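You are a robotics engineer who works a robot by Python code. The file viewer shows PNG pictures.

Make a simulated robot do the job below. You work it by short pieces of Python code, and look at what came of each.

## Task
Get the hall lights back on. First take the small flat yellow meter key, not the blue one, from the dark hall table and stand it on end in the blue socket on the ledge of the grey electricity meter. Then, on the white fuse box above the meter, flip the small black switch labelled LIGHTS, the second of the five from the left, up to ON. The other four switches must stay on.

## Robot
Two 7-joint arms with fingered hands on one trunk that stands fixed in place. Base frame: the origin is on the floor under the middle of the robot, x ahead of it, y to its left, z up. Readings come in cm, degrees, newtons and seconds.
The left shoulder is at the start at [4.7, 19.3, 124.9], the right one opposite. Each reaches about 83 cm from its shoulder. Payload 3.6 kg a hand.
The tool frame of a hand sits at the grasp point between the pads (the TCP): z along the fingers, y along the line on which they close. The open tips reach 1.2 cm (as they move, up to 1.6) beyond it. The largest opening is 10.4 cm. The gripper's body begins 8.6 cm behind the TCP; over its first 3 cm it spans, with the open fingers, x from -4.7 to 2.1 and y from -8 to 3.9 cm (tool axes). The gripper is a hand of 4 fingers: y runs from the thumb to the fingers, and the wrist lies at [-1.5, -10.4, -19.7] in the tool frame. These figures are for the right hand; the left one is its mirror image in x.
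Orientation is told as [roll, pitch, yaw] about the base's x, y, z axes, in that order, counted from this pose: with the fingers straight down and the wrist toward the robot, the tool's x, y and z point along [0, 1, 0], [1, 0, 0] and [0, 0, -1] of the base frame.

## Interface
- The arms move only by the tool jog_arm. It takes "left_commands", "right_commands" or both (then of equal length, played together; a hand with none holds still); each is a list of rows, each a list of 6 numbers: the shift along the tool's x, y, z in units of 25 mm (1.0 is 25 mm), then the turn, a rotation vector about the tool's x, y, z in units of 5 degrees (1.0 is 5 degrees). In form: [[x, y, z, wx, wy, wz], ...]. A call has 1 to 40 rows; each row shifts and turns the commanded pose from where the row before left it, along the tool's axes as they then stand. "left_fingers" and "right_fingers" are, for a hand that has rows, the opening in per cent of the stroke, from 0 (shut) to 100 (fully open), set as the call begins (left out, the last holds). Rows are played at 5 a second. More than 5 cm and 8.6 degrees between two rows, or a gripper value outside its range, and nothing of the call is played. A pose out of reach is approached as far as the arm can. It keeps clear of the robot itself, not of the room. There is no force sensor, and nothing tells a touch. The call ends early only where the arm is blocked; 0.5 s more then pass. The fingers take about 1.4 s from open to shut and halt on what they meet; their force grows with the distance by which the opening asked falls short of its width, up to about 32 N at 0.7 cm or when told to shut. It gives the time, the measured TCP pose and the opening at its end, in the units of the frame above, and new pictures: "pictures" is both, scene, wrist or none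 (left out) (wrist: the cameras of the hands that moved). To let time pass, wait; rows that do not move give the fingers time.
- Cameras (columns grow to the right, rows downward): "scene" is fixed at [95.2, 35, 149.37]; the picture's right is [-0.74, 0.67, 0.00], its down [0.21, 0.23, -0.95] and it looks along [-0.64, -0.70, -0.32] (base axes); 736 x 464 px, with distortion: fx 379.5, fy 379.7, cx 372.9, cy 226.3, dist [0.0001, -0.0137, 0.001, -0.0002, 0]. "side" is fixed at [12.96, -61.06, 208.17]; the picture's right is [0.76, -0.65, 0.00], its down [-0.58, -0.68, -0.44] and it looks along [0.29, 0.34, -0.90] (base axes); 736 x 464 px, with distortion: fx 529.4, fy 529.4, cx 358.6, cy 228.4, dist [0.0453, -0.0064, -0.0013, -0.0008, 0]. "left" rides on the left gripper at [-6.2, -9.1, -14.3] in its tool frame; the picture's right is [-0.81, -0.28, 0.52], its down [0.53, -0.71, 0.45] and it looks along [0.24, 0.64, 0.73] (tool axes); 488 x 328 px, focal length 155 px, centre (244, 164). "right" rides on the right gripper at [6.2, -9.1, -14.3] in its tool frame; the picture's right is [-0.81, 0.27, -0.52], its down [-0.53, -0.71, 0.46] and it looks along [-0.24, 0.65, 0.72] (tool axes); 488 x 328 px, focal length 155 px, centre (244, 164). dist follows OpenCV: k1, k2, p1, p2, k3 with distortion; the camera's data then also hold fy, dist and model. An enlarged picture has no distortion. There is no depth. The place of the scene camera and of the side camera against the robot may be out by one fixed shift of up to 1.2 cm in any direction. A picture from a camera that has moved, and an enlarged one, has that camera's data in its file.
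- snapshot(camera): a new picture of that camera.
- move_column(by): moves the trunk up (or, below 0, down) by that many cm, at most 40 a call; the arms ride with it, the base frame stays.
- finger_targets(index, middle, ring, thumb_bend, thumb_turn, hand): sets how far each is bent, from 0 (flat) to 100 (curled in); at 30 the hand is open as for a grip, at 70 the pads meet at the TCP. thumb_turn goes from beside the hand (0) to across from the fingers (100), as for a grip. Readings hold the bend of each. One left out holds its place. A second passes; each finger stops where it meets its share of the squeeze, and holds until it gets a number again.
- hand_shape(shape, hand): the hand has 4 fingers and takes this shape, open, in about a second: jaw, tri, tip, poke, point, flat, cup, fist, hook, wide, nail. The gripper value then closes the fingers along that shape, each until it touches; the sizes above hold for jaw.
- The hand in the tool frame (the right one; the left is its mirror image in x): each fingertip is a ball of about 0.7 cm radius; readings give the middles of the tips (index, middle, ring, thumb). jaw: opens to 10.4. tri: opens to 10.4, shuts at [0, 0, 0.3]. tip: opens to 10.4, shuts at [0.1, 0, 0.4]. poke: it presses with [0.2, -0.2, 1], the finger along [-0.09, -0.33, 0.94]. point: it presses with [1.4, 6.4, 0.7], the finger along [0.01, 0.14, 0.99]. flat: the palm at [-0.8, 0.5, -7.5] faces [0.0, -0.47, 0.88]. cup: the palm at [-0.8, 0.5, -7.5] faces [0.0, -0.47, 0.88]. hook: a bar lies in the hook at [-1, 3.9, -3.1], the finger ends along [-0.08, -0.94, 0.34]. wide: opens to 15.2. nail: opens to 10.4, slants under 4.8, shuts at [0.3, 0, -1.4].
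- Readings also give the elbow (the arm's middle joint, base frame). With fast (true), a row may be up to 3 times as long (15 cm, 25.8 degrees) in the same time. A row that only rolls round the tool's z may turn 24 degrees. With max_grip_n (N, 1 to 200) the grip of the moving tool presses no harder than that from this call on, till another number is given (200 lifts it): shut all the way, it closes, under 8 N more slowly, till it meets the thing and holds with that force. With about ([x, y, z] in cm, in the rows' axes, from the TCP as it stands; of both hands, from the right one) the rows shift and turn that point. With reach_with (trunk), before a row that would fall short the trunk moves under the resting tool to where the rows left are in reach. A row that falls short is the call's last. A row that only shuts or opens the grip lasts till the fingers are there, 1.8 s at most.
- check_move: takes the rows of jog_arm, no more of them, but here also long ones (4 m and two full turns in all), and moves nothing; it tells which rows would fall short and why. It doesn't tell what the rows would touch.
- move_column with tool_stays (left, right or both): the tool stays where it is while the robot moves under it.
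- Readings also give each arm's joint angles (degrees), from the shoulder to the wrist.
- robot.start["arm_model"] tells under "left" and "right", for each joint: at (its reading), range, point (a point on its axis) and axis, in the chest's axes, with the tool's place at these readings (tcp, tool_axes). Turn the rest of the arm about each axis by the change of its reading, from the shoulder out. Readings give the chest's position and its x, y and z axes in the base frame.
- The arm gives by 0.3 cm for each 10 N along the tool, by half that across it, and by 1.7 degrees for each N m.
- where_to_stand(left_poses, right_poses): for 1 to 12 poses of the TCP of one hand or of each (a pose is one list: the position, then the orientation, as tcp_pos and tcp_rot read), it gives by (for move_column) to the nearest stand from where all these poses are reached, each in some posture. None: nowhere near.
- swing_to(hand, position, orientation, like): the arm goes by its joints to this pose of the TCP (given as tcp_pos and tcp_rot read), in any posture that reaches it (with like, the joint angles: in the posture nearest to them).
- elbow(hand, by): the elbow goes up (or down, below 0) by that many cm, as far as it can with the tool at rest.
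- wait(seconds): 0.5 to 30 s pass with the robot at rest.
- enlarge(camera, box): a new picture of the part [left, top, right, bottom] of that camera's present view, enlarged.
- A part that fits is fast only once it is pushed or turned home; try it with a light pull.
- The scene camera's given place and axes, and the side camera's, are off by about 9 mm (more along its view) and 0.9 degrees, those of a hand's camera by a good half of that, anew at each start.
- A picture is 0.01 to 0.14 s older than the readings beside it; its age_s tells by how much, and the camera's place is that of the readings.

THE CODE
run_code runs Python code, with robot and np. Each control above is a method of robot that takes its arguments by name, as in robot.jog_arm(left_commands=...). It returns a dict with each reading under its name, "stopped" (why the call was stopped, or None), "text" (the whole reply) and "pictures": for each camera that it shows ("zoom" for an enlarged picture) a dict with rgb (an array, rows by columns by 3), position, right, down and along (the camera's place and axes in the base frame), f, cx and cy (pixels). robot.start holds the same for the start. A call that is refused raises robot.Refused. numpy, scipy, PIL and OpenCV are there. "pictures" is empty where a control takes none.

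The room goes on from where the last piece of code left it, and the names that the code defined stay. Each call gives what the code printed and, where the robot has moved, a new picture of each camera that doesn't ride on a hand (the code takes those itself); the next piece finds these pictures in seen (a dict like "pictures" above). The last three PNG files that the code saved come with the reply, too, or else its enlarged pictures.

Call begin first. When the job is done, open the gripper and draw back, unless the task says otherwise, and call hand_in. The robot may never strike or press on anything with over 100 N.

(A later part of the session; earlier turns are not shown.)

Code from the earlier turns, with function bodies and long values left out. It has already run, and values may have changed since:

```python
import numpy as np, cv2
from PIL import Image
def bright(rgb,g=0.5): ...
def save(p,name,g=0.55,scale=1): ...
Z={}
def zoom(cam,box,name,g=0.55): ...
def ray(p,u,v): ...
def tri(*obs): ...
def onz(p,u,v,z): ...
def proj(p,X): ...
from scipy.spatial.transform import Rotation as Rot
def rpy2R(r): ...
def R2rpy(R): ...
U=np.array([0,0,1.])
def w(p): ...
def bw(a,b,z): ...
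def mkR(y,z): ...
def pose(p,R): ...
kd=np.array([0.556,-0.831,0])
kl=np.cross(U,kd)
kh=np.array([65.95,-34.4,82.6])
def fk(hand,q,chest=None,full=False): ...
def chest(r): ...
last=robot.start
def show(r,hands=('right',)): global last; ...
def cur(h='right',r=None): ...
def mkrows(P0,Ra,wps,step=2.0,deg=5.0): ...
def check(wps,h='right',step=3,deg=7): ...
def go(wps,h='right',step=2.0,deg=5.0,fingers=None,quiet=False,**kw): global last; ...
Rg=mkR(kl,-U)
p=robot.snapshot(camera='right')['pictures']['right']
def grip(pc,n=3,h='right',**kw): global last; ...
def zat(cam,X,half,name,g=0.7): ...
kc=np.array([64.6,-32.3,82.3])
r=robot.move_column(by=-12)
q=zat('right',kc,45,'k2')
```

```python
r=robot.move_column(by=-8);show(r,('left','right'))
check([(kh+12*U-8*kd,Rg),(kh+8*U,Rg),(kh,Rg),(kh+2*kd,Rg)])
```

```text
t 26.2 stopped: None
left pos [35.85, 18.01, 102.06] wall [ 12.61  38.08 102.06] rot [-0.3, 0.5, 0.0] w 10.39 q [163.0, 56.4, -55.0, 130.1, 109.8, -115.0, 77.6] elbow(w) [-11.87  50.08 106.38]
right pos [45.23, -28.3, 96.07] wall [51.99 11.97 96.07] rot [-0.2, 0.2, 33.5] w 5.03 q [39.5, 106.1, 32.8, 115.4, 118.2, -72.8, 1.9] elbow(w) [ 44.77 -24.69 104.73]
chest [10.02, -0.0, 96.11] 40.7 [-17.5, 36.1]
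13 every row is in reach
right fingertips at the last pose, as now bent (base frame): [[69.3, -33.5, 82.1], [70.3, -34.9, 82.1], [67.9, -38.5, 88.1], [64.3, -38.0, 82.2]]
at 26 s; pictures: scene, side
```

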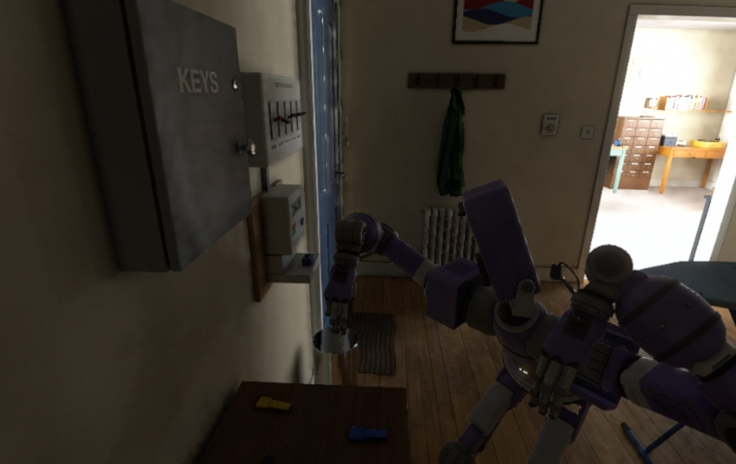

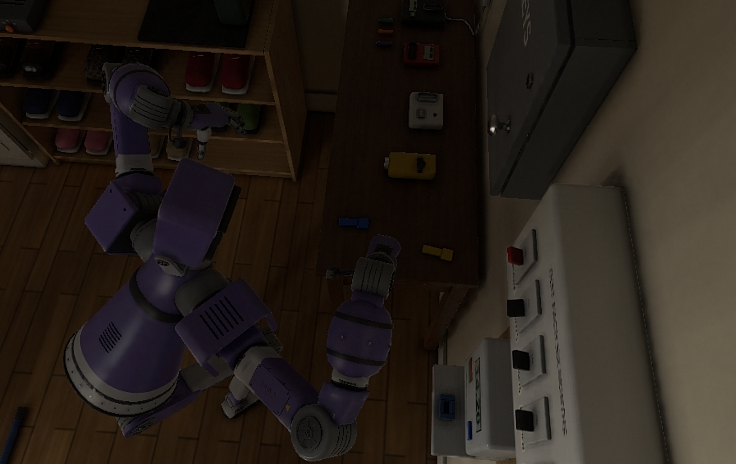

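```python
def armpts(r=None,h='right'):
    r=r or last
    P,R,pts=fk(h,r[h+'_joint angles'],chest(r),True)
    print('arm pts wall frame',[list(w(x).round(1)) for x in pts[[1,3,4,5]]]);return pts
go([(kh+11*U-10*kd,Rg)]);armpts()
q=zat('right',kc,40,'k3')
```

```text
t 28.3 stopped: None
right pos [60.31, -26.1, 93.57] wall [61.1  24.19 93.57] rot [0.1, 0.1, 34.1] w 5.0 q [6.9, 129.3, 41.2, 88.3, 129.8, -55.1, -13.4] elbow(w) [ 47.57 -12.18 111.  ]
chest [10.04, -0.0, 96.1] 40.7 [-17.5, 36.1]
  err [-0.08 -0.01 -0.03] [0.03 0.14 0.31]
arm pts wall frame [[np.float64(21.8), np.float64(-5.4), np.float64(94.8)], [np.float64(47.7), np.float64(-12.0), np.float64(111.2)], [np.float64(53.4), np.float64(-4.4), np.float64(112.9)], [np.float64(60.6), np.float64(13.8), np.float64(113.3)]]
at 28 s; pictures: scene, side, k3.png
```

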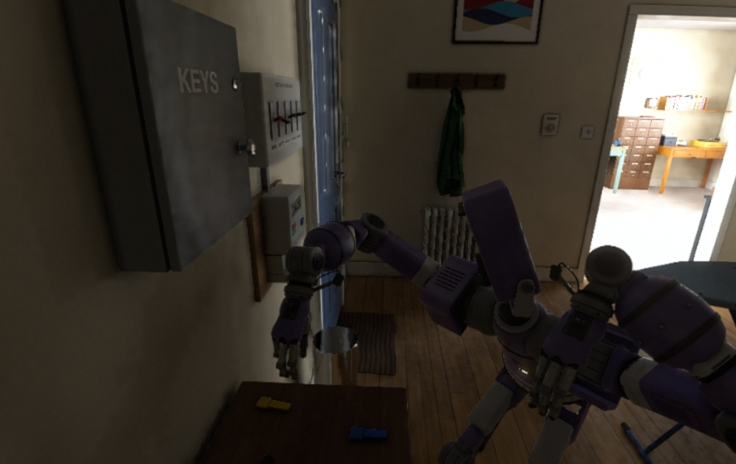

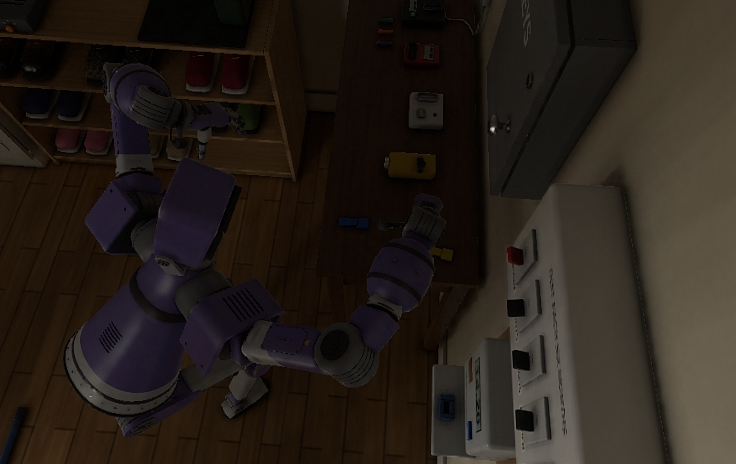

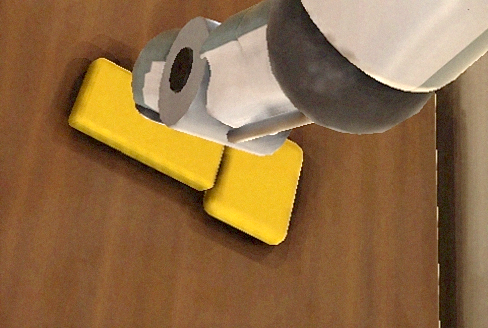

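```python
def armpts(r=None,h='right'):
    r=r or last
    P,R,pts=fk(h,r[h+'_joint angles'],chest(r),True)
    print('arm pts wall frame',[w(x).round(1).tolist() for x in pts[[1,3,4,5]]]);return pts
go([(kh+6*U-6*kd-5*kl,Rg)],fingers=70);armpts()
q=zat('right',kc,42,'k4')
go([(kh+6*U-0*kd-0*kl,Rg)]);armpts()
q=zat('right',kc,45,'k5')
go([(kh+9*U-0*kd+6*kl,Rg)]);armpts()
q=zat('right',kc,45,'k6')
```

```text
t 29.7 stopped: None
right pos [58.47, -32.24, 88.58] wall [64.14 18.55 88.58] rot [0.1, -0.1, 33.7] w 7.41 q [7.6, 118.5, 37.2, 91.7, 124.9, -54.3, -18.9] elbow(w) [ 48.26 -16.78 107.62]
chest [10.06, -0.0, 96.1] 40.8 [-17.5, 36.1]
  err [ 0.01 -0.05 -0.02] [ 0.14 -0.03 -0.09]
arm pts wall frame [[21.8, -5.4, 94.8], [48.3, -16.5, 107.3], [54.9, -9.5, 108.4], [63.6, 8.0, 108.4]]
t 30.9 stopped: None
right pos [66.08, -34.23, 88.61] wall [70.93 22.52 88.61] rot [0.3, 0.1, 33.7] w 7.41 q [-9.1, 129.8, 45.5, 66.2, 136.1, -57.9, -33.1] elbow(w) [ 50.44  -8.92 107.07]
chest [10.06, -0.0, 96.1] 40.8 [-17.5, 36.1]
  err [0.13 0.17 0.01] [ 0.19  0.25 -0.09]
arm pts wall frame [[21.8, -5.4, 94.8], [50.4, -8.9, 107.1], [58.2, -3.3, 108.5], [70.5, 11.9, 108.4]]
t 32.2 stopped: None
right pos [70.89, -31.19, 91.48] wall [72.18 28.07 91.48] rot [-0.3, -0.1, 34.1] w 7.41 q [-18.6, 140.8, 57.1, 47.4, 135.1, -65.4, -34.4] elbow(w) [ 50.59  -1.87 106.63]
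chest [10.05, -0.0, 96.13] 40.7 [-17.5, 36.1]
  err [-0.05 -0.13 -0.12] [-0.19 -0.25  0.31]
arm pts wall frame [[21.8, -5.4, 94.8], [50.6, -1.8, 106.6], [58.6, 3.1, 109.0], [71.6, 17.5, 111.4]]
at 32 s; pictures: scene, side, k4.png, k5.png, k6.png
```

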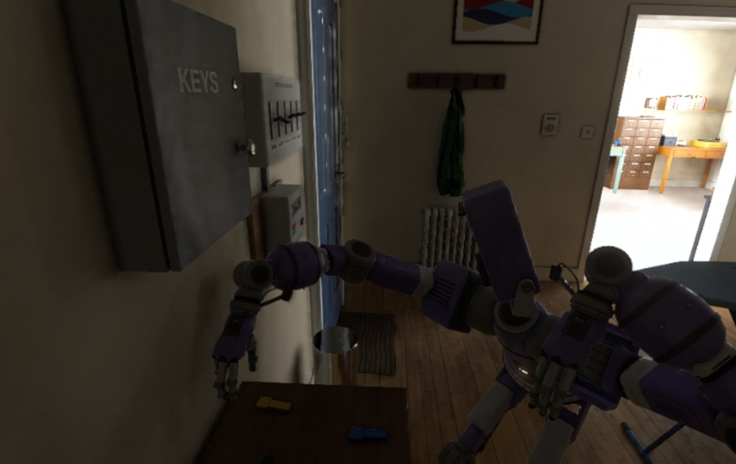

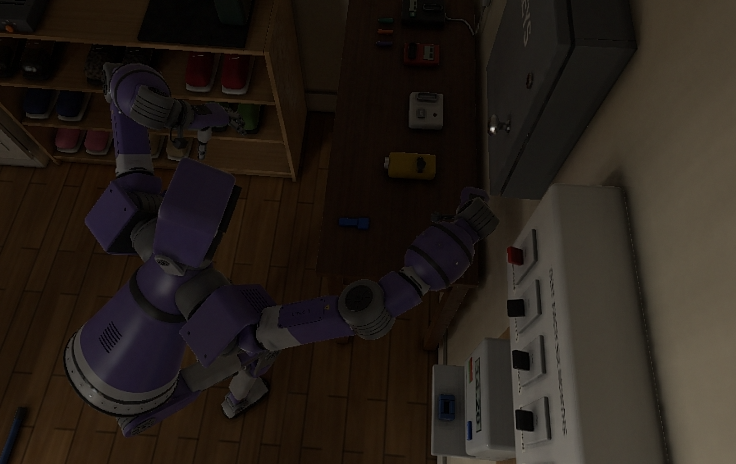

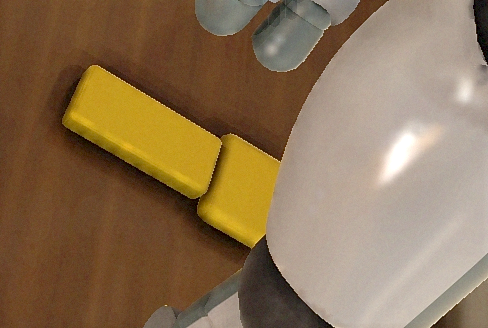

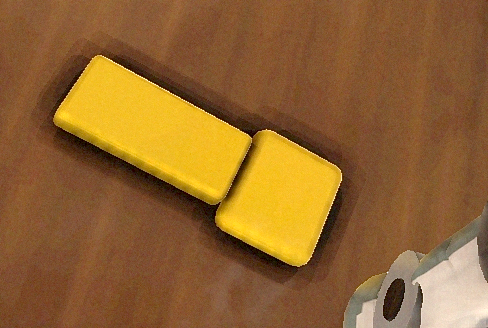

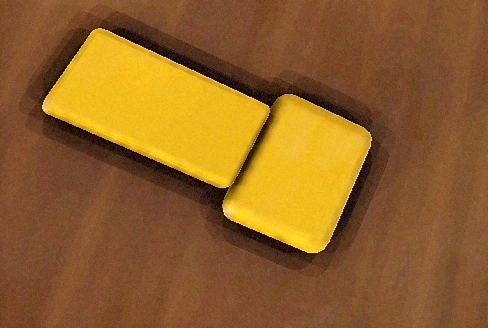

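```python
def rotw(axis,deg): return Rot.from_rotvec(np.array(axis,float)/np.linalg.norm(axis)*np.radians(deg)).as_matrix()
go([(kh+6*U-3*kd,rotw(U,-35)@Rg)]);armpts()
q=zat('right',kc,48,'k7')
Rt=rotw(kl,-35)@Rg;print(Rt[:,2]@kd)
go([(kh+5*U-3*kd,Rt)]);armpts()
q=zat('right',kc,45,'k8')
go([(kh+7*U-4*kd-3*kl,rotw(U,-60)@rotw(kl,-10)@Rg)]);armpts()
q=zat('right',kc,45,'k9')
```

```text
t 34.3 stopped: None
right pos [64.19, -31.91, 88.53] wall [67.95 22.83 88.53] rot [0.1, -0.3, -1.4] w 7.41 q [6.8, 133.0, 30.3, 90.3, 106.5, -46.0, 31.2] elbow(w) [ 47.52 -10.63 111.83]
chest [10.05, -0.0, 96.13] 40.7 [-17.5, 36.1]
  err [-0.09 -0.   -0.07] [ 0.09 -0.3  -0.19]
arm pts wall frame [[21.8, -5.4, 94.8], [47.5, -10.6, 112.0], [53.6, -3.0, 112.0], [61.5, 14.5, 108.5]]
0.5734895329375066
t 36.7 stopped: None
right pos [64.37, -31.97, 87.81] wall [68.12 22.91 87.81] rot [-35.1, 0.3, 34.1] w 7.41 q [11.3, 132.7, 26.1, 105.2, 79.3, -36.9, 12.1] elbow(w) [ 46.62 -11.69 112.5 ]
chest [10.04, 0.05, 95.58] 40.9 [-17.5, 36.1]
  err [ 0.09 -0.06  0.21] [-0.25  0.19  0.31]
arm pts wall frame [[21.8, -5.4, 94.3], [46.7, -11.7, 112.2], [51.4, -3.3, 110.9], [56.1, 14.7, 104.7]]
t 39.6 stopped: None
right pos [61.33, -32.73, 89.45] wall [66.51 20.22 89.45] rot [-9.8, 0.0, -26.9] w 7.41 q [4.8, 135.5, 39.6, 96.8, 86.5, -71.9, 65.6] elbow(w) [ 47.33  -8.95 112.31]
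chest [10.12, 0.09, 95.68] 40.9 [-17.5, 36.1]
  err [ 0.1   0.01 -0.15] [ 0.18 -0.09 -0.69]
arm pts wall frame [[21.8, -5.3, 94.4], [47.4, -8.8, 112.1], [51.7, -0.1, 112.2], [55.8, 18.8, 109.1]]
at 40 s; pictures: scene, side, k7.png, k8.png, k9.png
```

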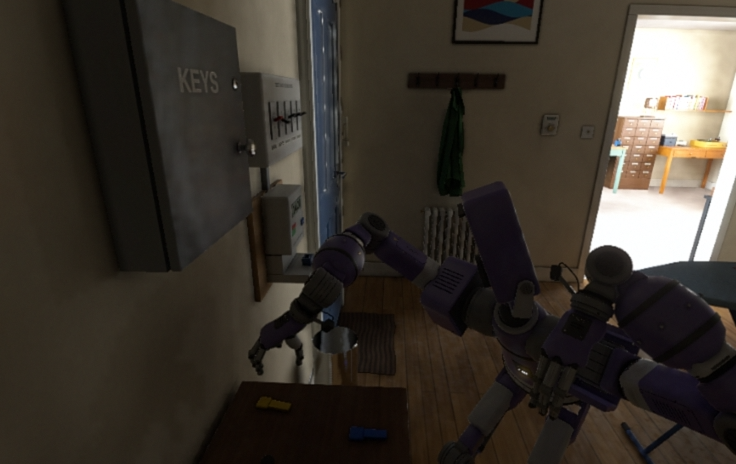

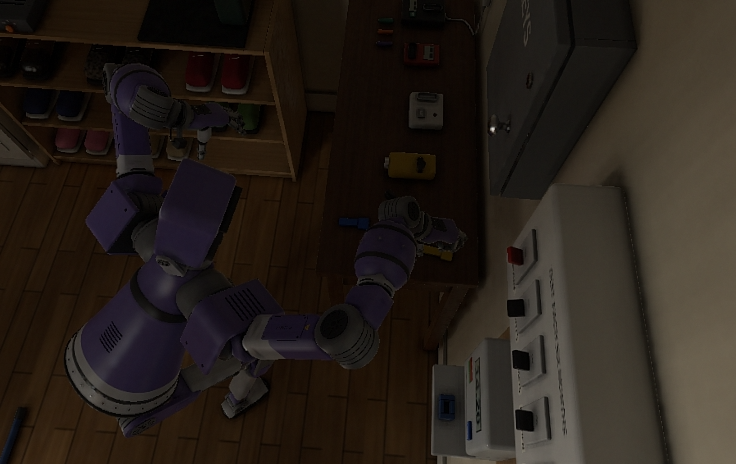

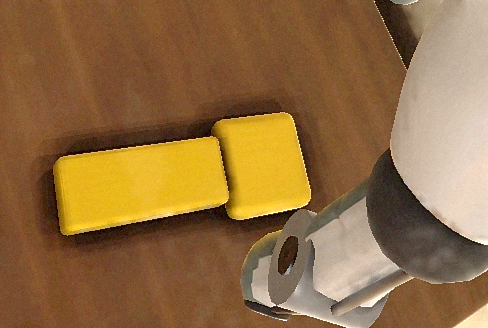

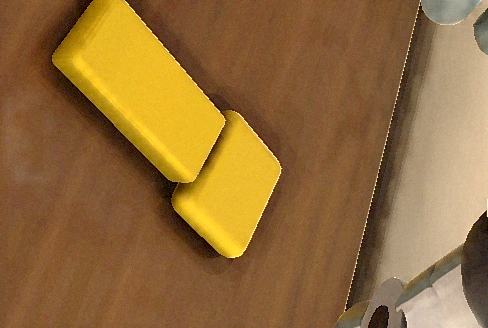

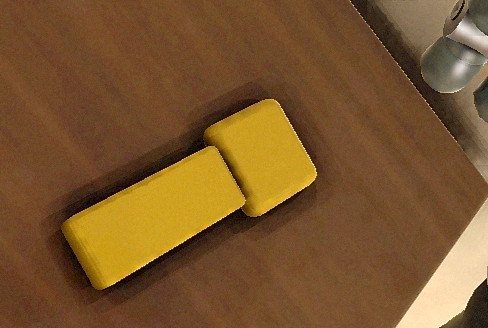

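```python
from scipy.optimize import least_squares
def ymask(p):
    im=cv2.GaussianBlur(p['rgb'].astype(np.float32),(0,0),1.0)
    r,g,b=im[...,0],im[...,1],im[...,2]
    return r,g,b
for n in ['k5','s_key','c_key']:
    r_,g_,b_=ymask(Z[n])
    pts={'k5':[(150,120),(280,200),(130,165),(100,250),(200,100),(120,172)],'s_key':[(300,200),(460,250),(300,245),(100,100),(300,160)],'c_key':[(400,240),(400,300),(230,280),(100,100),(400,325)]}[n]
    print(n,[(int(r_[v,u]),int(g_[v,u]),int(b_[v,u])) for u,v in pts])
def keymask(p):
    r,g,b=ymask(p)
    s=g-b-0.35*(r-g)
    m=((g>0.66*r)&(b<0.42*g)&(g>8)).astype(np.uint8)
    m=cv2.morphologyEx(m,cv2.MORPH_OPEN,np.ones((5,5),np.uint8))
    m=cv2.morphologyEx(m,cv2.MORPH_CLOSE,np.ones((5,5),np.uint8))
    return m
ims=[]
for n in ['k1','k2','k3','k4','k5','k6','k7','k8','k9','s_key','c_key']:
    m=keymask(Z[n]);im=bright(Z[n]['rgb'],.7).copy()
    cs,_=cv2.findContours(m,cv2.RETR_EXTERNAL,cv2.CHAIN_APPROX_NONE);cv2.drawContours(im,cs,-1,(0,0,255),1)
    ims.append(cv2.resize(im,(488,328)))
ims.append(ims[0]*0)
Image.fromarray(np.vstack([np.hstack(ims[i:i+3]) for i in range(0,12,3)])).save('m.png')
```

```text
k5 [(48, 34, 3), (48, 34, 2), (4, 1, 0), (21, 11, 4), (9, 4, 2), (10, 5, 1)]
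s_key [(41, 28, 2), (40, 27, 2), (27, 18, 0), (15, 8, 3), (6, 3, 1)]
c_key [(43, 30, 3), (17, 9, 0), (24, 15, 1), (17, 9, 5), (5, 3, 0)]
at 40 s; pictures: m.png
```

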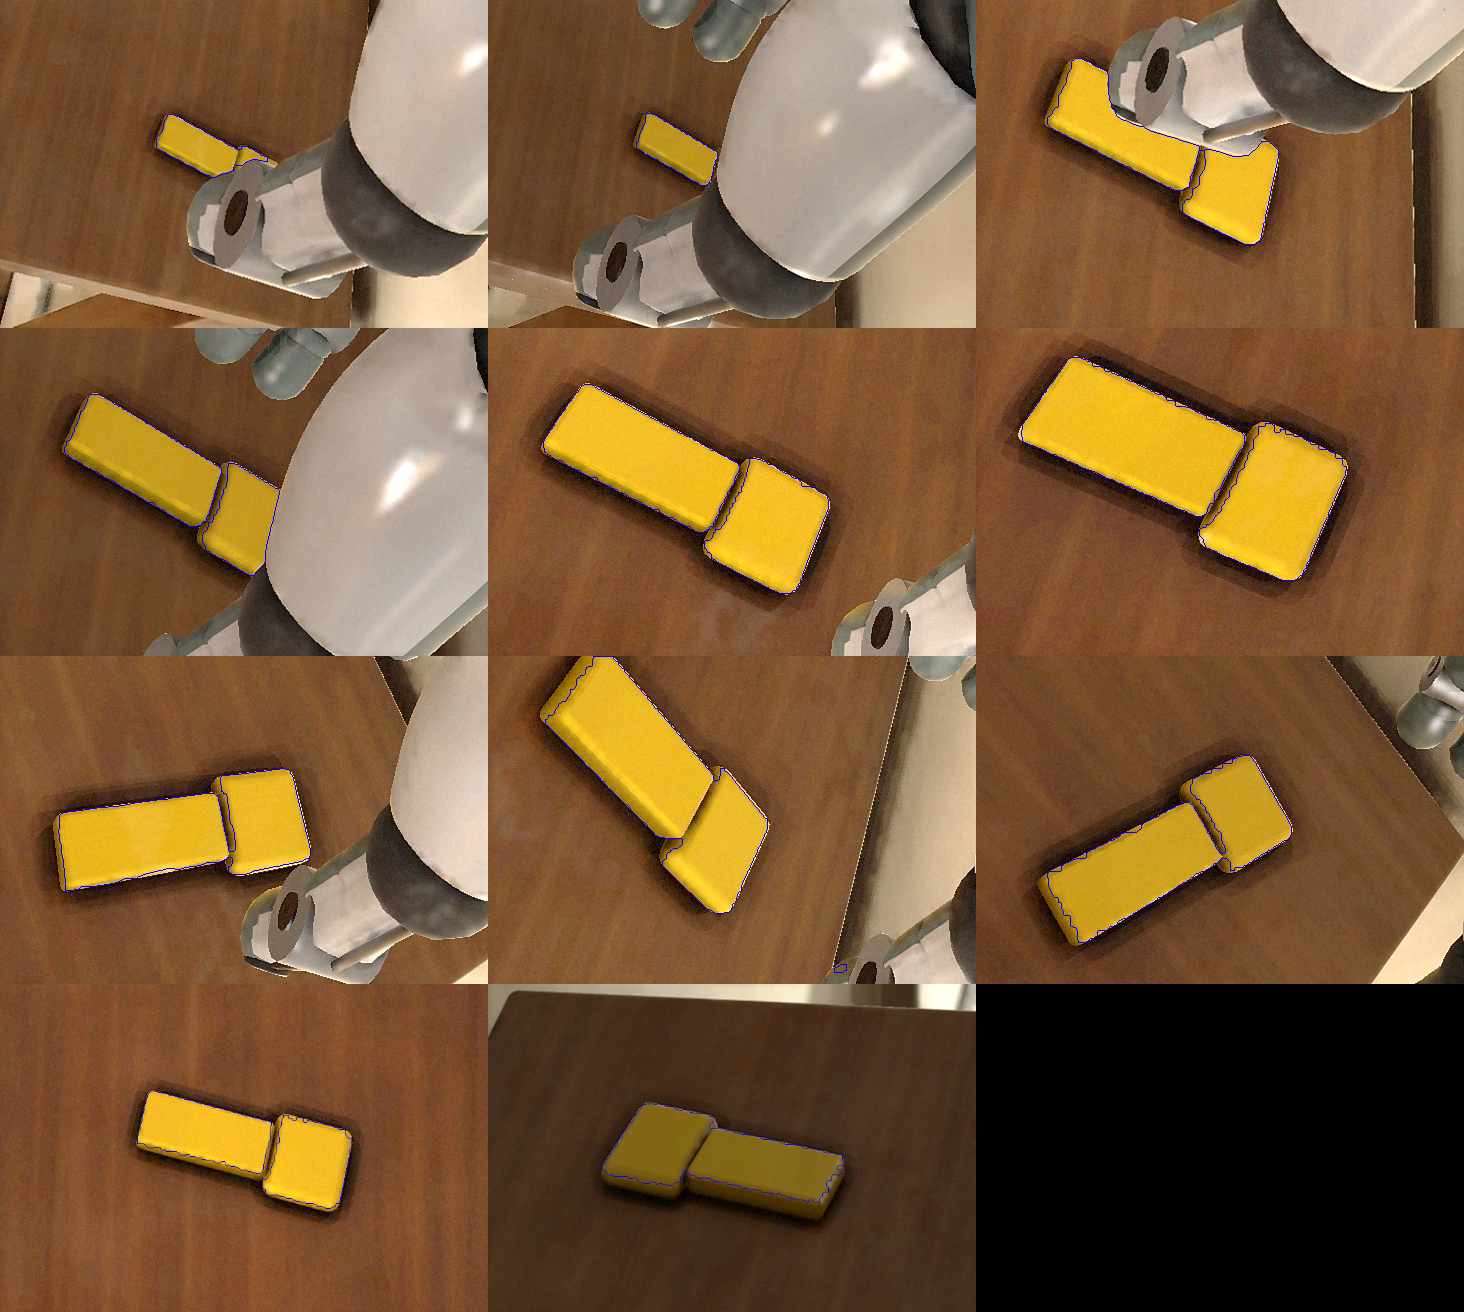

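```python
def keymask(p,th=9.5):
    r,g,b=ymask(p)
    s=(r+g)/2-2.6*b
    m=((s>th)&(g>0.5*r)).astype(np.uint8)
    m=cv2.morphologyEx(m,cv2.MORPH_OPEN,np.ones((5,5),np.uint8))
    m=cv2.morphologyEx(m,cv2.MORPH_CLOSE,np.ones((7,7),np.uint8))
    return m
def contour(p,th=9.5,n=70,occl=True):
    m=keymask(p,th);r,g,b=ymask(p)
    cs,_=cv2.findContours(m,cv2.RETR_EXTERNAL,cv2.CHAIN_APPROX_NONE)
    c=np.vstack([x[:,0] for x in cs if cv2.contourArea(x)>400])
    occ=cv2.dilate(((b>0.55*r)&(b>7)).astype(np.uint8),np.ones((13,13),np.uint8)) if occl else m*0
    H,Wd=m.shape
    c=np.array([q for q in c if not occ[q[1],q[0]] and 2<q[0]<Wd-3 and 2<q[1]<H-3])
    return c[np.linspace(0,len(c)-1,min(n,len(c))).astype(int)].astype(float)
def sdbox(X,c,h,r):
    q=np.abs(X-c)-(np.array(h)-r)
    return np.linalg.norm(np.maximum(q,0),axis=-1)+np.minimum(q.max(-1),0)-r
# key frame: origin at blade/head junction mid-thickness, x toward head
def keysdf(X,s):
    Lb,Wb,Tb,Lh,Wh,Th,rb,rh=s
    return np.minimum(sdbox(X,np.array([-Lb/2,0,0]),[Lb/2,Wb/2,Tb/2],rb),sdbox(X,np.array([Lh/2,0,0]),[Lh/2,Wh/2,Th/2],rh))
def camfix(p,e):
    C=np.stack([p['right'],p['down'],p['along']],1).astype(float)
    return np.array(p['position'])+C@e[:3], C@Rot.from_rotvec(np.radians(e[3:6])).as_matrix()
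def rays(p,uv,e):
    o,C=camfix(p,e)
    d=np.c_[(uv[:,0]+.5-p['cx'])/p['f'],(uv[:,1]+.5-p['cy'])/p['f'],np.ones(len(uv))]@C.T
    return o,d/np.linalg.norm(d,axis=1,keepdims=True)
def silres(o,d,Pk,Rk,sdf,span=6,n=121):
    o2=Rk.T@(o-Pk);d2=d@Rk;t0=-(d2@o2)
    t=t0[:,None]+np.linspace(-span,span,n)[None]
    v=sdf(o2+t[...,None]*d2[:,None]);i=v.argmin(1);tb=t[np.arange(len(t)),i]
    t=tb[:,None]+np.linspace(-.1,.1,11)[None]
    return sdf(o2+t[...,None]*d2[:,None]).min(1)
names=['k1','k2','k3','k4','k5','k6','k7','k8','k9','s_key','c_key']
CT={n:contour(Z[n],8 if n=='c_key' else 9.5) for n in names}
def unpack(x): return x[:3],x[3],x[4:12],x[12:18],x[18:24],x[24:30],x[30:].reshape(-1,6)
def res(x):
    Pk,yaw,s,ew,es,ec,ev=unpack(x);Rk=rotw(U,yaw);out=[]
    for i,n in enumerate(names):
        e=es if n=='s_key' else ec if n=='c_key' else ew+ev[i]
        o,d=rays(Z[n],CT[n],e)
        out.append(silres(o,d,Pk,Rk,lambda X:keysdf(X,s))/0.05)
    out+= [ew/np.array([.3,.3,.3,.35,.35,.35]),es/np.array([.7,.7,.9,.6,.6,.6]),ec/np.array([.7,.7,.9,.6,.6,.6]),(ev/np.array([.05,.05,.05,.12,.12,.12])).ravel()]
    return np.concatenate(out)
x0=np.r_[65.2,-33.2,82.3,-56,4.9,2,1,2.8,3,1,.15,.25,np.zeros(18+54)]
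import time;t=time.time()
f=least_squares(res,x0,loss='soft_l1',diff_step=None,max_nfev=25);print(time.time()-t,f.cost)
Pk,yaw,KS,EW,ES,EC,ev=unpack(f.x);print(Pk,yaw,KS,'\n',EW,ES,EC,'\n',ev)
cov=np.linalg.inv(f.jac.T@f.jac);print(np.sqrt(np.diag(cov))[:18])
ims=[]
for n in names:
    im=bright(Z[n]['rgb'],.7).copy()
    for u,v in CT[n]:cv2.circle(im,(int(u),int(v)),1,(0,0,255),-1)
    ims.append(cv2.resize(im,(488,328)))
ims.append(ims[0]*0)
Image.fromarray(np.vstack([np.hstack(ims[i:i+3]) for i in range(0,12,3)])).save('m.png')
```

```text
40.455079555511475 122.52544286429479
[ 64.73 -32.42  80.74] -55.384448563959964 [ 5.15  1.92  0.72  2.88  3.44  0.01 -1.51 -0.67] 
 [-0.05  0.12 -0.34  0.04 -0.18  0.17] [-0.19 -0.14  0.08 -0.18 -0.32 -0.14] [ 0.51 -0.23 -1.54 -0.43  0.44 -0.88] 
 [[ 0.02 -0.01  0.01  0.03  0.14  0.01]
 [ 0.02 -0.01 -0.    0.06  0.35 -0.05]
 [ 0.04  0.02  0.   -0.04  0.07 -0.04]
 [ 0.04 -0.   -0.   -0.    0.15 -0.01]
 [-0.04 -0.04 -0.03  0.1  -0.28  0.05]
 [-0.08  0.04 -0.03 -0.15 -0.5   0.01]
 [ 0.03  0.04 -0.01 -0.11  0.01 -0.05]
 [-0.01 -0.02  0.06  0.07 -0.07  0.15]
 [-0.04  0.    0.01 -0.   -0.24 -0.  ]]
Traceback (most recent call last):
  File "code15", line 52, in <module>
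    cov=np.linalg.inv(f.jac.T@f.jac);print(np.sqrt(np.diag(cov))[:18])
numpy.linalg.LinAlgError: Singular matrix
at 40 s; pictures: none, as the robot has not moved
```

```python
SG=np.array([[i,j,k] for i in(-1,1) for j in(-1,1) for k in(-1,1)],float)
def boxsil(xy,o,C,Pk,Rk,c,h,r):
    V=((c+SG*(np.array(h)-r))@Rk.T+Pk-o)@C
    z=V[:,2].mean();q=V[:,:2]/V[:,2:]
    idx=cv2.convexHull((q*1000).astype(np.float32),returnPoints=False)[:,0];q=q[idx]
    a=q;b=np.roll(q,-1,0);e=b-a
    dp=xy[:,None]-a[None];t=np.clip((dp*e).sum(-1)/(e*e).sum(-1),0,1)
    dist=np.linalg.norm(dp-t[...,None]*e,axis=-1).min(1)
    cr=e[None,:,0]*dp[...,1]-e[None,:,1]*dp[...,0]
    ins=(cr>0).all(1)|(cr<0).all(1)
    return np.where(ins,-dist,dist)*z-r
def nxy(p,uv): return np.c_[(uv[:,0]+.5-p['cx'])/p['f'],(uv[:,1]+.5-p['cy'])/p['f']]
def keyres(p,uv,e,Pk,Rk,s):
    Lb,Wb,Tb,Lh,Wh,Th,rb,rh=s;o,C=camfix(p,e);xy=nxy(p,uv)
    return np.minimum(boxsil(xy,o,C,Pk,Rk,np.array([-Lb/2,0,0]),[Lb/2,Wb/2,Tb/2],rb),boxsil(xy,o,C,Pk,Rk,np.array([Lh/2,0,0]),[Lh/2,Wh/2,Th/2],rh))
def res(x):
    Pk,yaw,s,ew,es,ec,ev=unpack(x);Rk=rotw(U,yaw);out=[]
    for i,n in enumerate(names):
        e=es if n=='s_key' else ec if n=='c_key' else ew+ev[i]
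        out.append(keyres(Z[n],CT[n],e,Pk,Rk,s)/0.06)
    out+= [ew/np.array([.3,.3,.3,.35,.35,.35]),es/np.array([.7,.7,.9,.6,.6,.6]),ec/np.array([.7,.7,.9,.6,.6,.6]),(ev/np.array([.05,.05,.05,.12,.12,.12])).ravel(),(s[6:]-[.18,.28])/.03]
    return np.concatenate(out)
x0=np.r_[64.8,-32.5,81.2,-55.5,4.9,2,1,2.8,3,1,.18,.28,np.zeros(18+54)]
t=time.time()
F=least_squares(res,x0,loss='soft_l1',max_nfev=40);print(time.time()-t,F.cost)
Pk,yaw,KS,EW,ES,EC,ev=unpack(F.x);print(Pk,yaw,KS,'\n',EW,ES,EC,'\n',ev)
cov=np.linalg.pinv(F.jac.T@F.jac);print(np.sqrt(np.diag(cov))[:18])
ims=[]
for n in names:
    im=bright(Z[n]['rgb'],.7).copy()
    for u,v in CT[n]:cv2.circle(im,(int(u),int(v)),1,(0,0,255),-1)
    ims.append(cv2.resize(im,(488,328)))
ims.append(ims[0]*0)
Image.fromarray(np.vstack([np.hstack(ims[i:i+3]) for i in range(0,12,3)])).save('m.png')
```

```text
9.027344226837158 85.50813500956369
[ 64.63 -32.34  80.34] -55.76903338285402 [5.06 2.05 0.78 2.85 3.13 0.69 0.16 0.29] 
 [-0.19  0.15 -0.84  0.08  0.05  0.11] [-0.11  0.1   0.53 -0.18 -0.37 -0.26] [ 0.34  0.39 -0.51 -0.6   0.59 -0.59] 
 [[-0.01 -0.    0.01  0.04 -0.04  0.02]
 [ 0.01 -0.   -0.01  0.    0.06  0.01]
 [ 0.   -0.02  0.    0.06  0.01 -0.01]
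 [ 0.01  0.04 -0.01 -0.13  0.04 -0.03]
 [-0.01 -0.01 -0.02  0.02 -0.03  0.01]
 [-0.06  0.02  0.02 -0.01 -0.1   0.01]
 [ 0.08  0.01 -0.02 -0.05  0.13 -0.04]
 [-0.   -0.    0.04  0.01 -0.01  0.03]
 [-0.01 -0.02 -0.02  0.02 -0.04  0.03]]
[0.08 0.08 0.15 0.23 0.03 0.02 0.04 0.03 0.03 0.04 0.03 0.03 0.13 0.11
 0.13 0.15 0.16 0.23]
at 40 s; pictures: m.png
```

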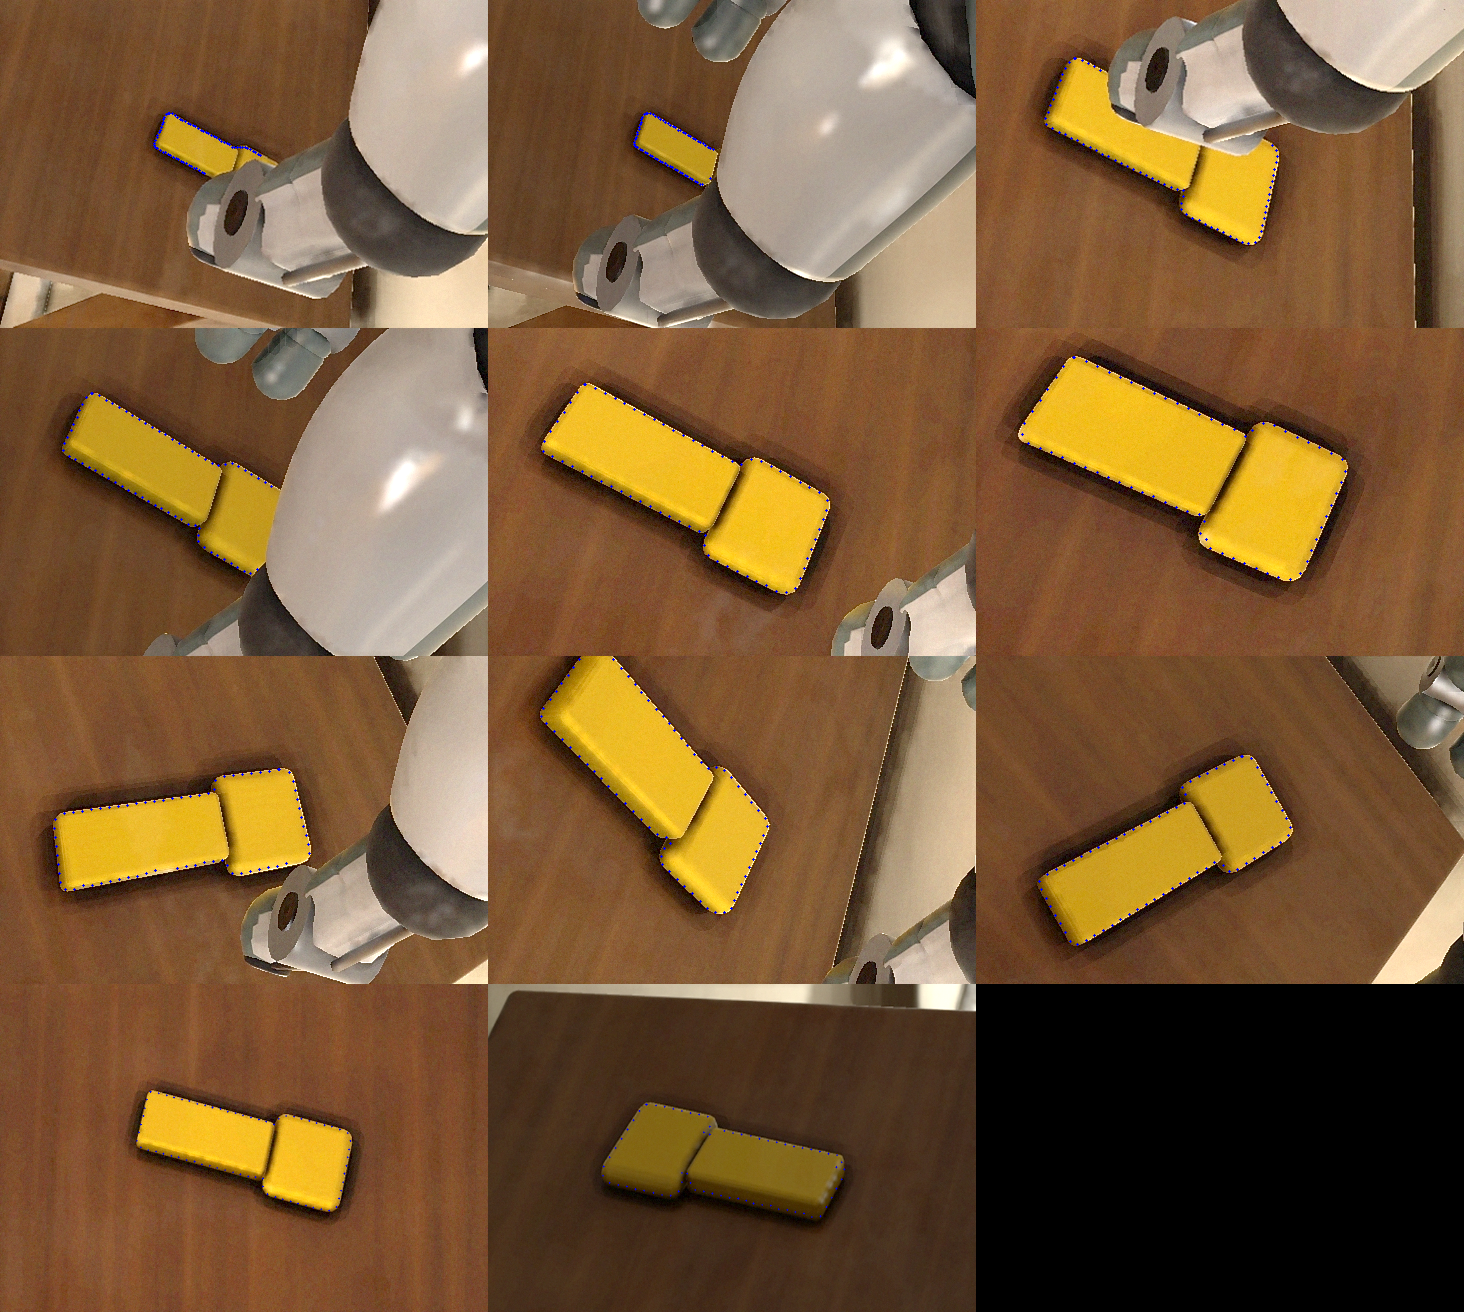

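```python
kd=rotw(U,yaw)[:,0];kl=np.cross(U,kd);Rg=mkR(kl,-U)
kh=Pk+1.45*kd;kh[2]=81.1
go([(kh+6*U,Rg)],fingers=50)
go([(kh+1.6*U,Rg)],step=1);armpts();print(last['right_fingertips'])
q=zat('right',kh-0.7*U,45,'g1');q=zat('scene',kh,42,'g2')
```

```text
t 42.6 stopped: None
right pos [65.28, -33.35, 87.3] wall [69.74 22.58 87.3 ] rot [-0.1, -0.1, 34.9] w 5.12 q [-15.6, 124.7, 59.3, 71.2, 124.0, -60.1, -27.3] elbow(w) [ 51.43 -10.2  104.31]
chest [10.11, 0.1, 95.68] 40.9 [-17.5, 36.1]
  err [-0.17  0.19  0.2 ] [-0.03 -0.14  0.67]
t 44.1 stopped: None
right pos [65.49, -33.58, 82.66] wall [70.05 22.56 82.66] rot [-0.1, 0.1, 33.8] w 5.12 q [-19.3, 122.9, 57.7, 74.3, 122.6, -54.0, -26.8] elbow(w) [ 51.65 -10.85 102.51]
chest [10.11, 0.1, 95.68] 40.9 [-17.5, 36.1]
  err [ 0.04 -0.04 -0.04] [-0.14  0.03 -0.43]
arm pts wall frame [[21.8, -5.3, 94.4], [51.6, -10.7, 102.5], [58.9, -4.4, 103.0], [69.4, 12.1, 102.4]]
[[0.89, 3.24, 0.34], [-0.81, 3.27, 0.36], [-2.53, -0.73, -5.49], [0.05, -3.37, 0.31]]
at 44 s; pictures: scene, side, g1.png, g2.png
```

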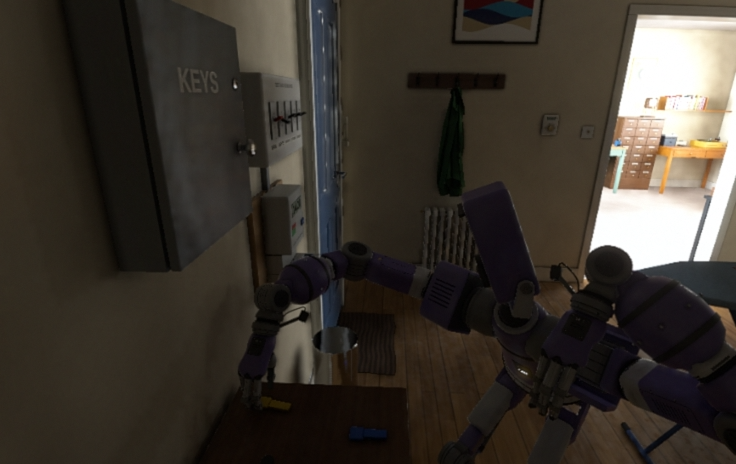

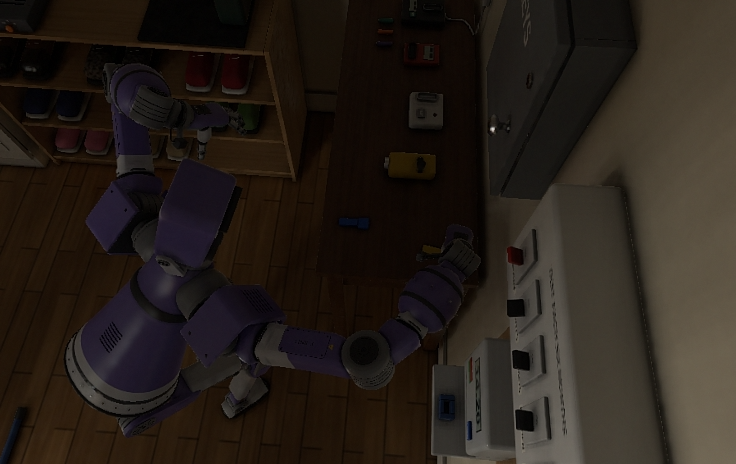

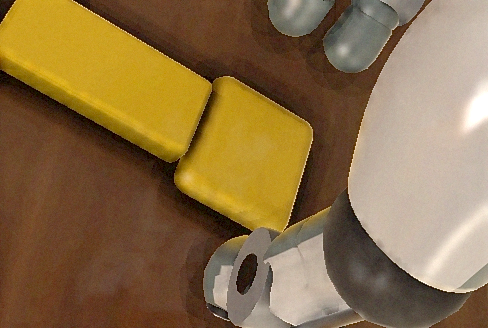

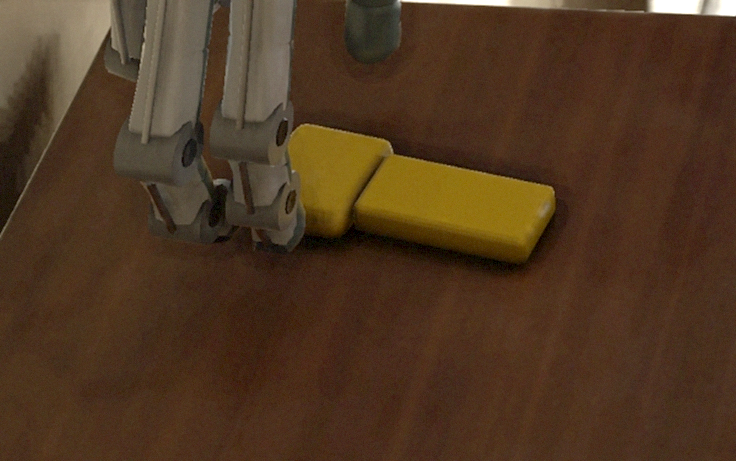

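```python
def pj(p,X,e):
    o,C=camfix(p,e);v=(np.atleast_2d(X)-o)@C
    return np.c_[p['cx']+p['f']*v[:,0]/v[:,2]-.5,p['cy']+p['f']*v[:,1]/v[:,2]-.5],v[:,2]
def tipsw(r=None,h='right'):
    r=r or last;P,R=cur(h,r);return np.array(r[h+'_fingertips'])@R.T+P
def overlay(p,e,name,pts=(),balls=(),segs=(),sc=2):
    im=cv2.resize(bright(p['rgb'],.7),None,fx=sc,fy=sc,interpolation=cv2.INTER_CUBIC)
    I=lambda uv:tuple(int(round((x+.5)*sc-.5)) for x in uv)
    for X in balls:
        uv,z=pj(p,X,e);cv2.circle(im,I(uv[0]),int(.7*p['f']/z[0]*sc),(255,0,0),1)
    for X in pts:
        uv,z=pj(p,X,e);cv2.circle(im,I(uv[0]),3,(0,0,255),-1)
    for X,Y in segs:
        uv,z=pj(p,np.array([X,Y]),e);cv2.line(im,I(uv[0]),I(uv[1]),(0,255,0),1)
    Image.fromarray(im).save(name+'.png')
def boxsegs(P,R,c,h):
    V=(np.array(c)+SG*np.array(h))@R.T+P
    return [(V[i],V[j]) for i in range(8) for j in range(i) if np.abs(SG[i]-SG[j]).sum()==2]
def keysegs(P,R,s=None):
    Lb,Wb,Tb,Lh,Wh,Th,rb,rh=KS if s is None else s
    return boxsegs(P,R,[-Lb/2,0,0],[Lb/2,Wb/2,Tb/2])+boxsegs(P,R,[Lh/2,0,0],[Lh/2,Wh/2,Th/2])
overlay(Z['g1'],EW,'o1',balls=tipsw(),segs=keysegs(Pk,rotw(U,yaw)))
overlay(Z['g2'],EC,'o2',balls=tipsw(),segs=keysegs(Pk,rotw(U,yaw)),sc=1)
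z0=cur()[0][2]
def nudge(d,h='right',n=1,**kw):
    global last
    P,R=cur(h);row=list(R.T@np.array(d,float)/2.5/n)+[0,0,0]
    last=robot.jog_arm(**{h+'_commands':[[float(v) for v in row]]*n+[[0]*6]},**kw);return last
tot=0
for d in (0.5,0.3,0.2,0.2):
    r=nudge(-d*U);tot+=d;print(round(z0-tot,2),r['right_tcp_pos'],r['right_tcp_rot'],r['right_fingertips'],r['stopped'])
```

```text
82.16 [65.49, -33.61, 82.15] [-0.1, 0.1, 33.8] [[0.89, 3.24, 0.34], [-0.81, 3.27, 0.36], [-2.53, -0.73, -5.49], [0.05, -3.37, 0.31]] None
81.86 [65.51, -33.66, 81.8] [-0.1, 0.1, 33.8] [[0.89, 3.24, 0.34], [-0.81, 3.27, 0.36], [-2.53, -0.73, -5.49], [0.05, -3.37, 0.31]] None
81.66 [65.4, -33.54, 81.54] [-0.1, 0.1, 33.8] [[0.89, 3.24, 0.34], [-0.81, 3.27, 0.36], [-2.53, -0.73, -5.49], [0.05, -3.37, 0.31]] None
81.46 [65.37, -33.59, 81.44] [-0.1, 0.1, 33.8] [[0.89, 3.24, 0.34], [-0.81, 3.27, 0.36], [-2.53, -0.73, -5.49], [0.05, -3.37, 0.31]] None
at 46 s; pictures: scene, side, o1.png, o2.png
```

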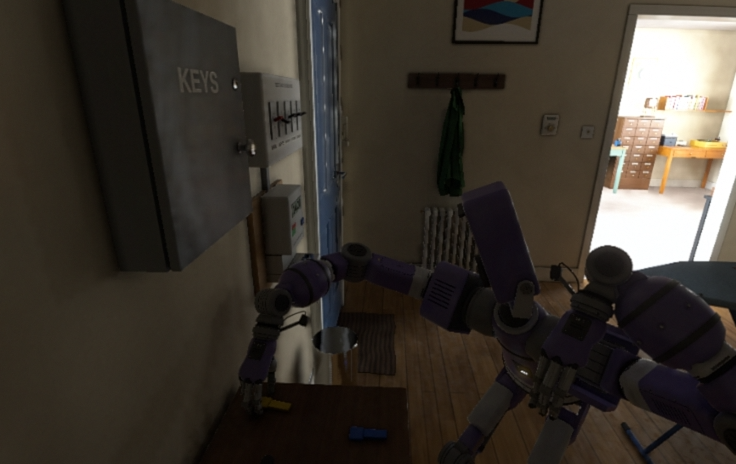

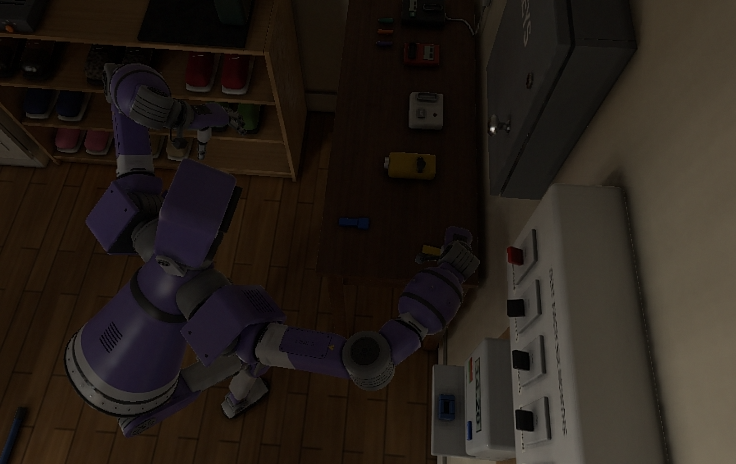

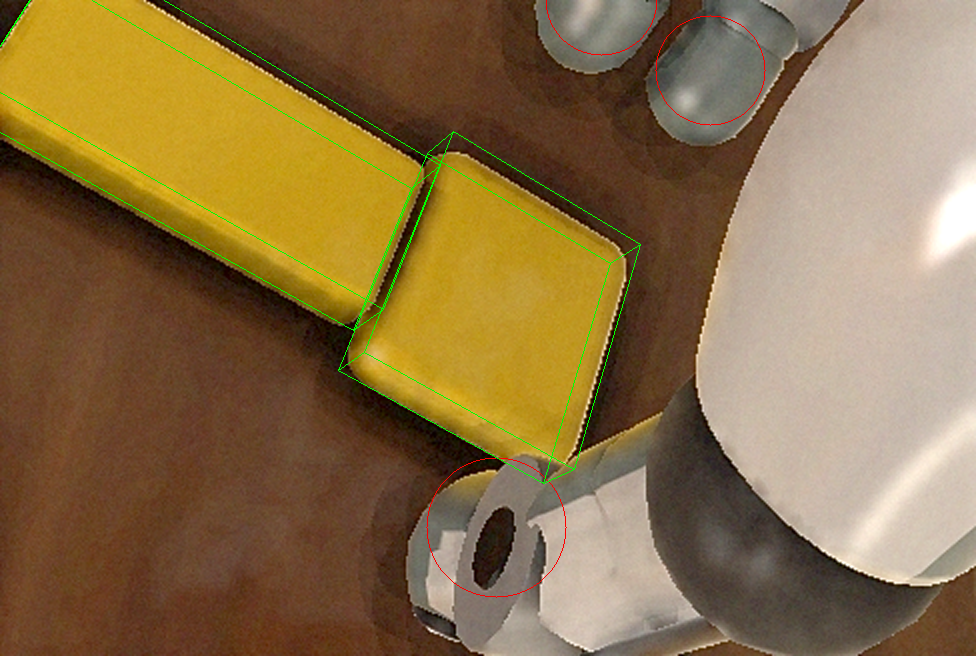

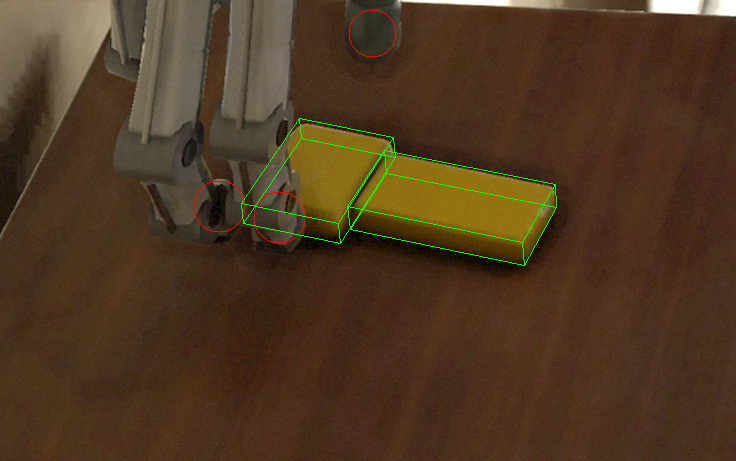

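```python
for d in (0.15,0.15,0.12,0.12):
    r=nudge(-d*U);tot+=d;print(round(z0-tot,2),r['right_tcp_pos'],r['right_tcp_rot'],r['right_fingertips'],r['right_bend'],r['stopped'])
q=zat('right',kh-0.7*U,45,'g1');q=zat('scene',kh,42,'g2')
```

```text
81.31 [65.55, -33.54, 81.31] [-0.1, 0.1, 33.8] [[0.89, 3.24, 0.34], [-0.81, 3.27, 0.36], [-2.53, -0.73, -5.49], [0.05, -3.37, 0.31]] [50.0, 50.0, 95.0, 51.0, 100.0] None
81.16 [65.41, -33.6, 81.16] [-0.1, 0.0, 33.8] [[0.89, 3.24, 0.34], [-0.81, 3.27, 0.36], [-2.53, -0.73, -5.49], [0.05, -3.37, 0.31]] [50.0, 50.0, 95.0, 51.0, 100.0] None
81.04 [65.42, -33.59, 81.15] [-0.1, 0.0, 33.8] [[0.89, 3.24, 0.34], [-0.81, 3.27, 0.36], [-2.53, -0.73, -5.49], [0.05, -3.37, 0.31]] [50.0, 50.0, 95.0, 50.0, 100.0] None
80.92 [65.41, -33.57, 81.14] [-0.1, 0.0, 33.8] [[0.89, 3.24, 0.34], [-0.85, 3.31, 0.35], [-2.53, -0.73, -5.49], [0.05, -3.37, 0.31]] [50.0, 50.0, 95.0, 50.0, 100.0] None
at 48 s; pictures: scene, side, g1.png, g2.png
```

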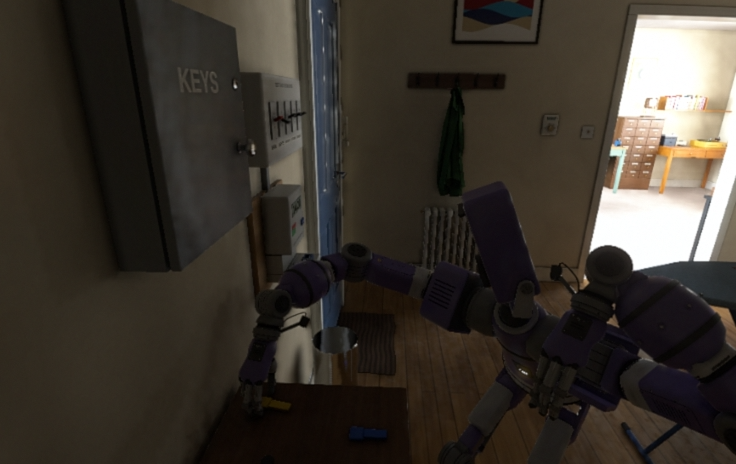

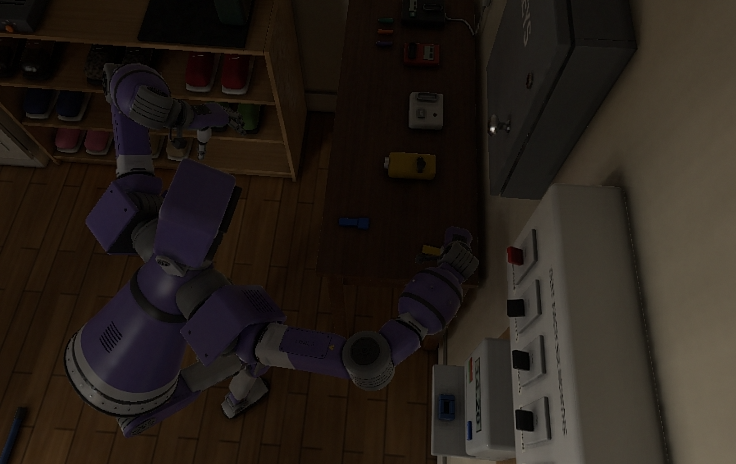

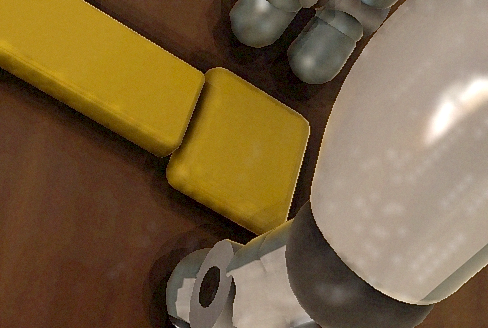

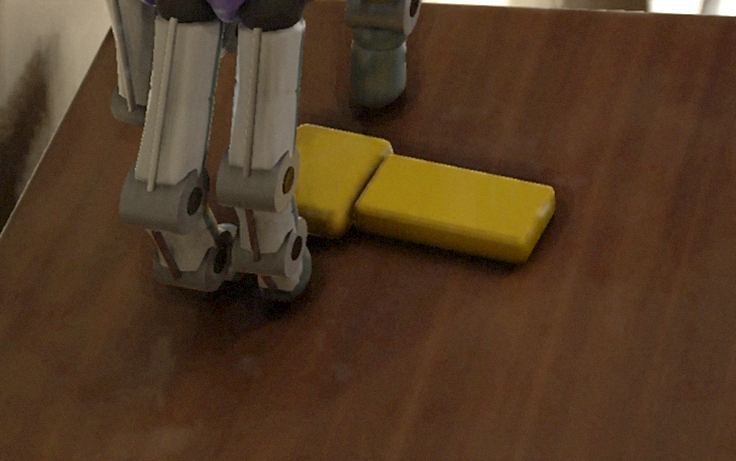

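```python
r=nudge(0.23*U);print(r['right_tcp_pos'])
grip(36,4)
grip(0,8,max_grip_n=12);show(last)
q=zat('right',kh-0.7*U,45,'g1');q=zat('scene',kh,42,'g2')
```

```text
[65.36, -33.61, 81.14]
36 w 3.03 [[0.9, 2.27, 0.38], [-0.83, 2.14, 0.37], [-2.46, -0.7, -6.11], [0.13, -2.03, 0.18]] [59.0, 59.0, 99.0, 59.0, 100.0] None
0 w 2.99 [[0.89, 2.09, 0.43], [-0.93, 2.01, 0.33], [-2.54, -0.38, -6.52], [-0.02, -2.13, 0.24]] [60.0, 60.0, 100.0, 58.0, 100.0] None
t 52.0 stopped: None
right pos [65.44, -33.62, 81.12] wall [70.05 22.5  81.12] rot [0.0, 0.0, 33.8] w 2.99 q [-20.7, 122.6, 57.3, 75.0, 122.4, -52.1, -27.1] elbow(w) [ 51.51 -10.82 101.98]
chest [10.11, 0.11, 95.68] 40.9 [-17.5, 36.1]
at 52 s; pictures: scene, side, g1.png, g2.png
```

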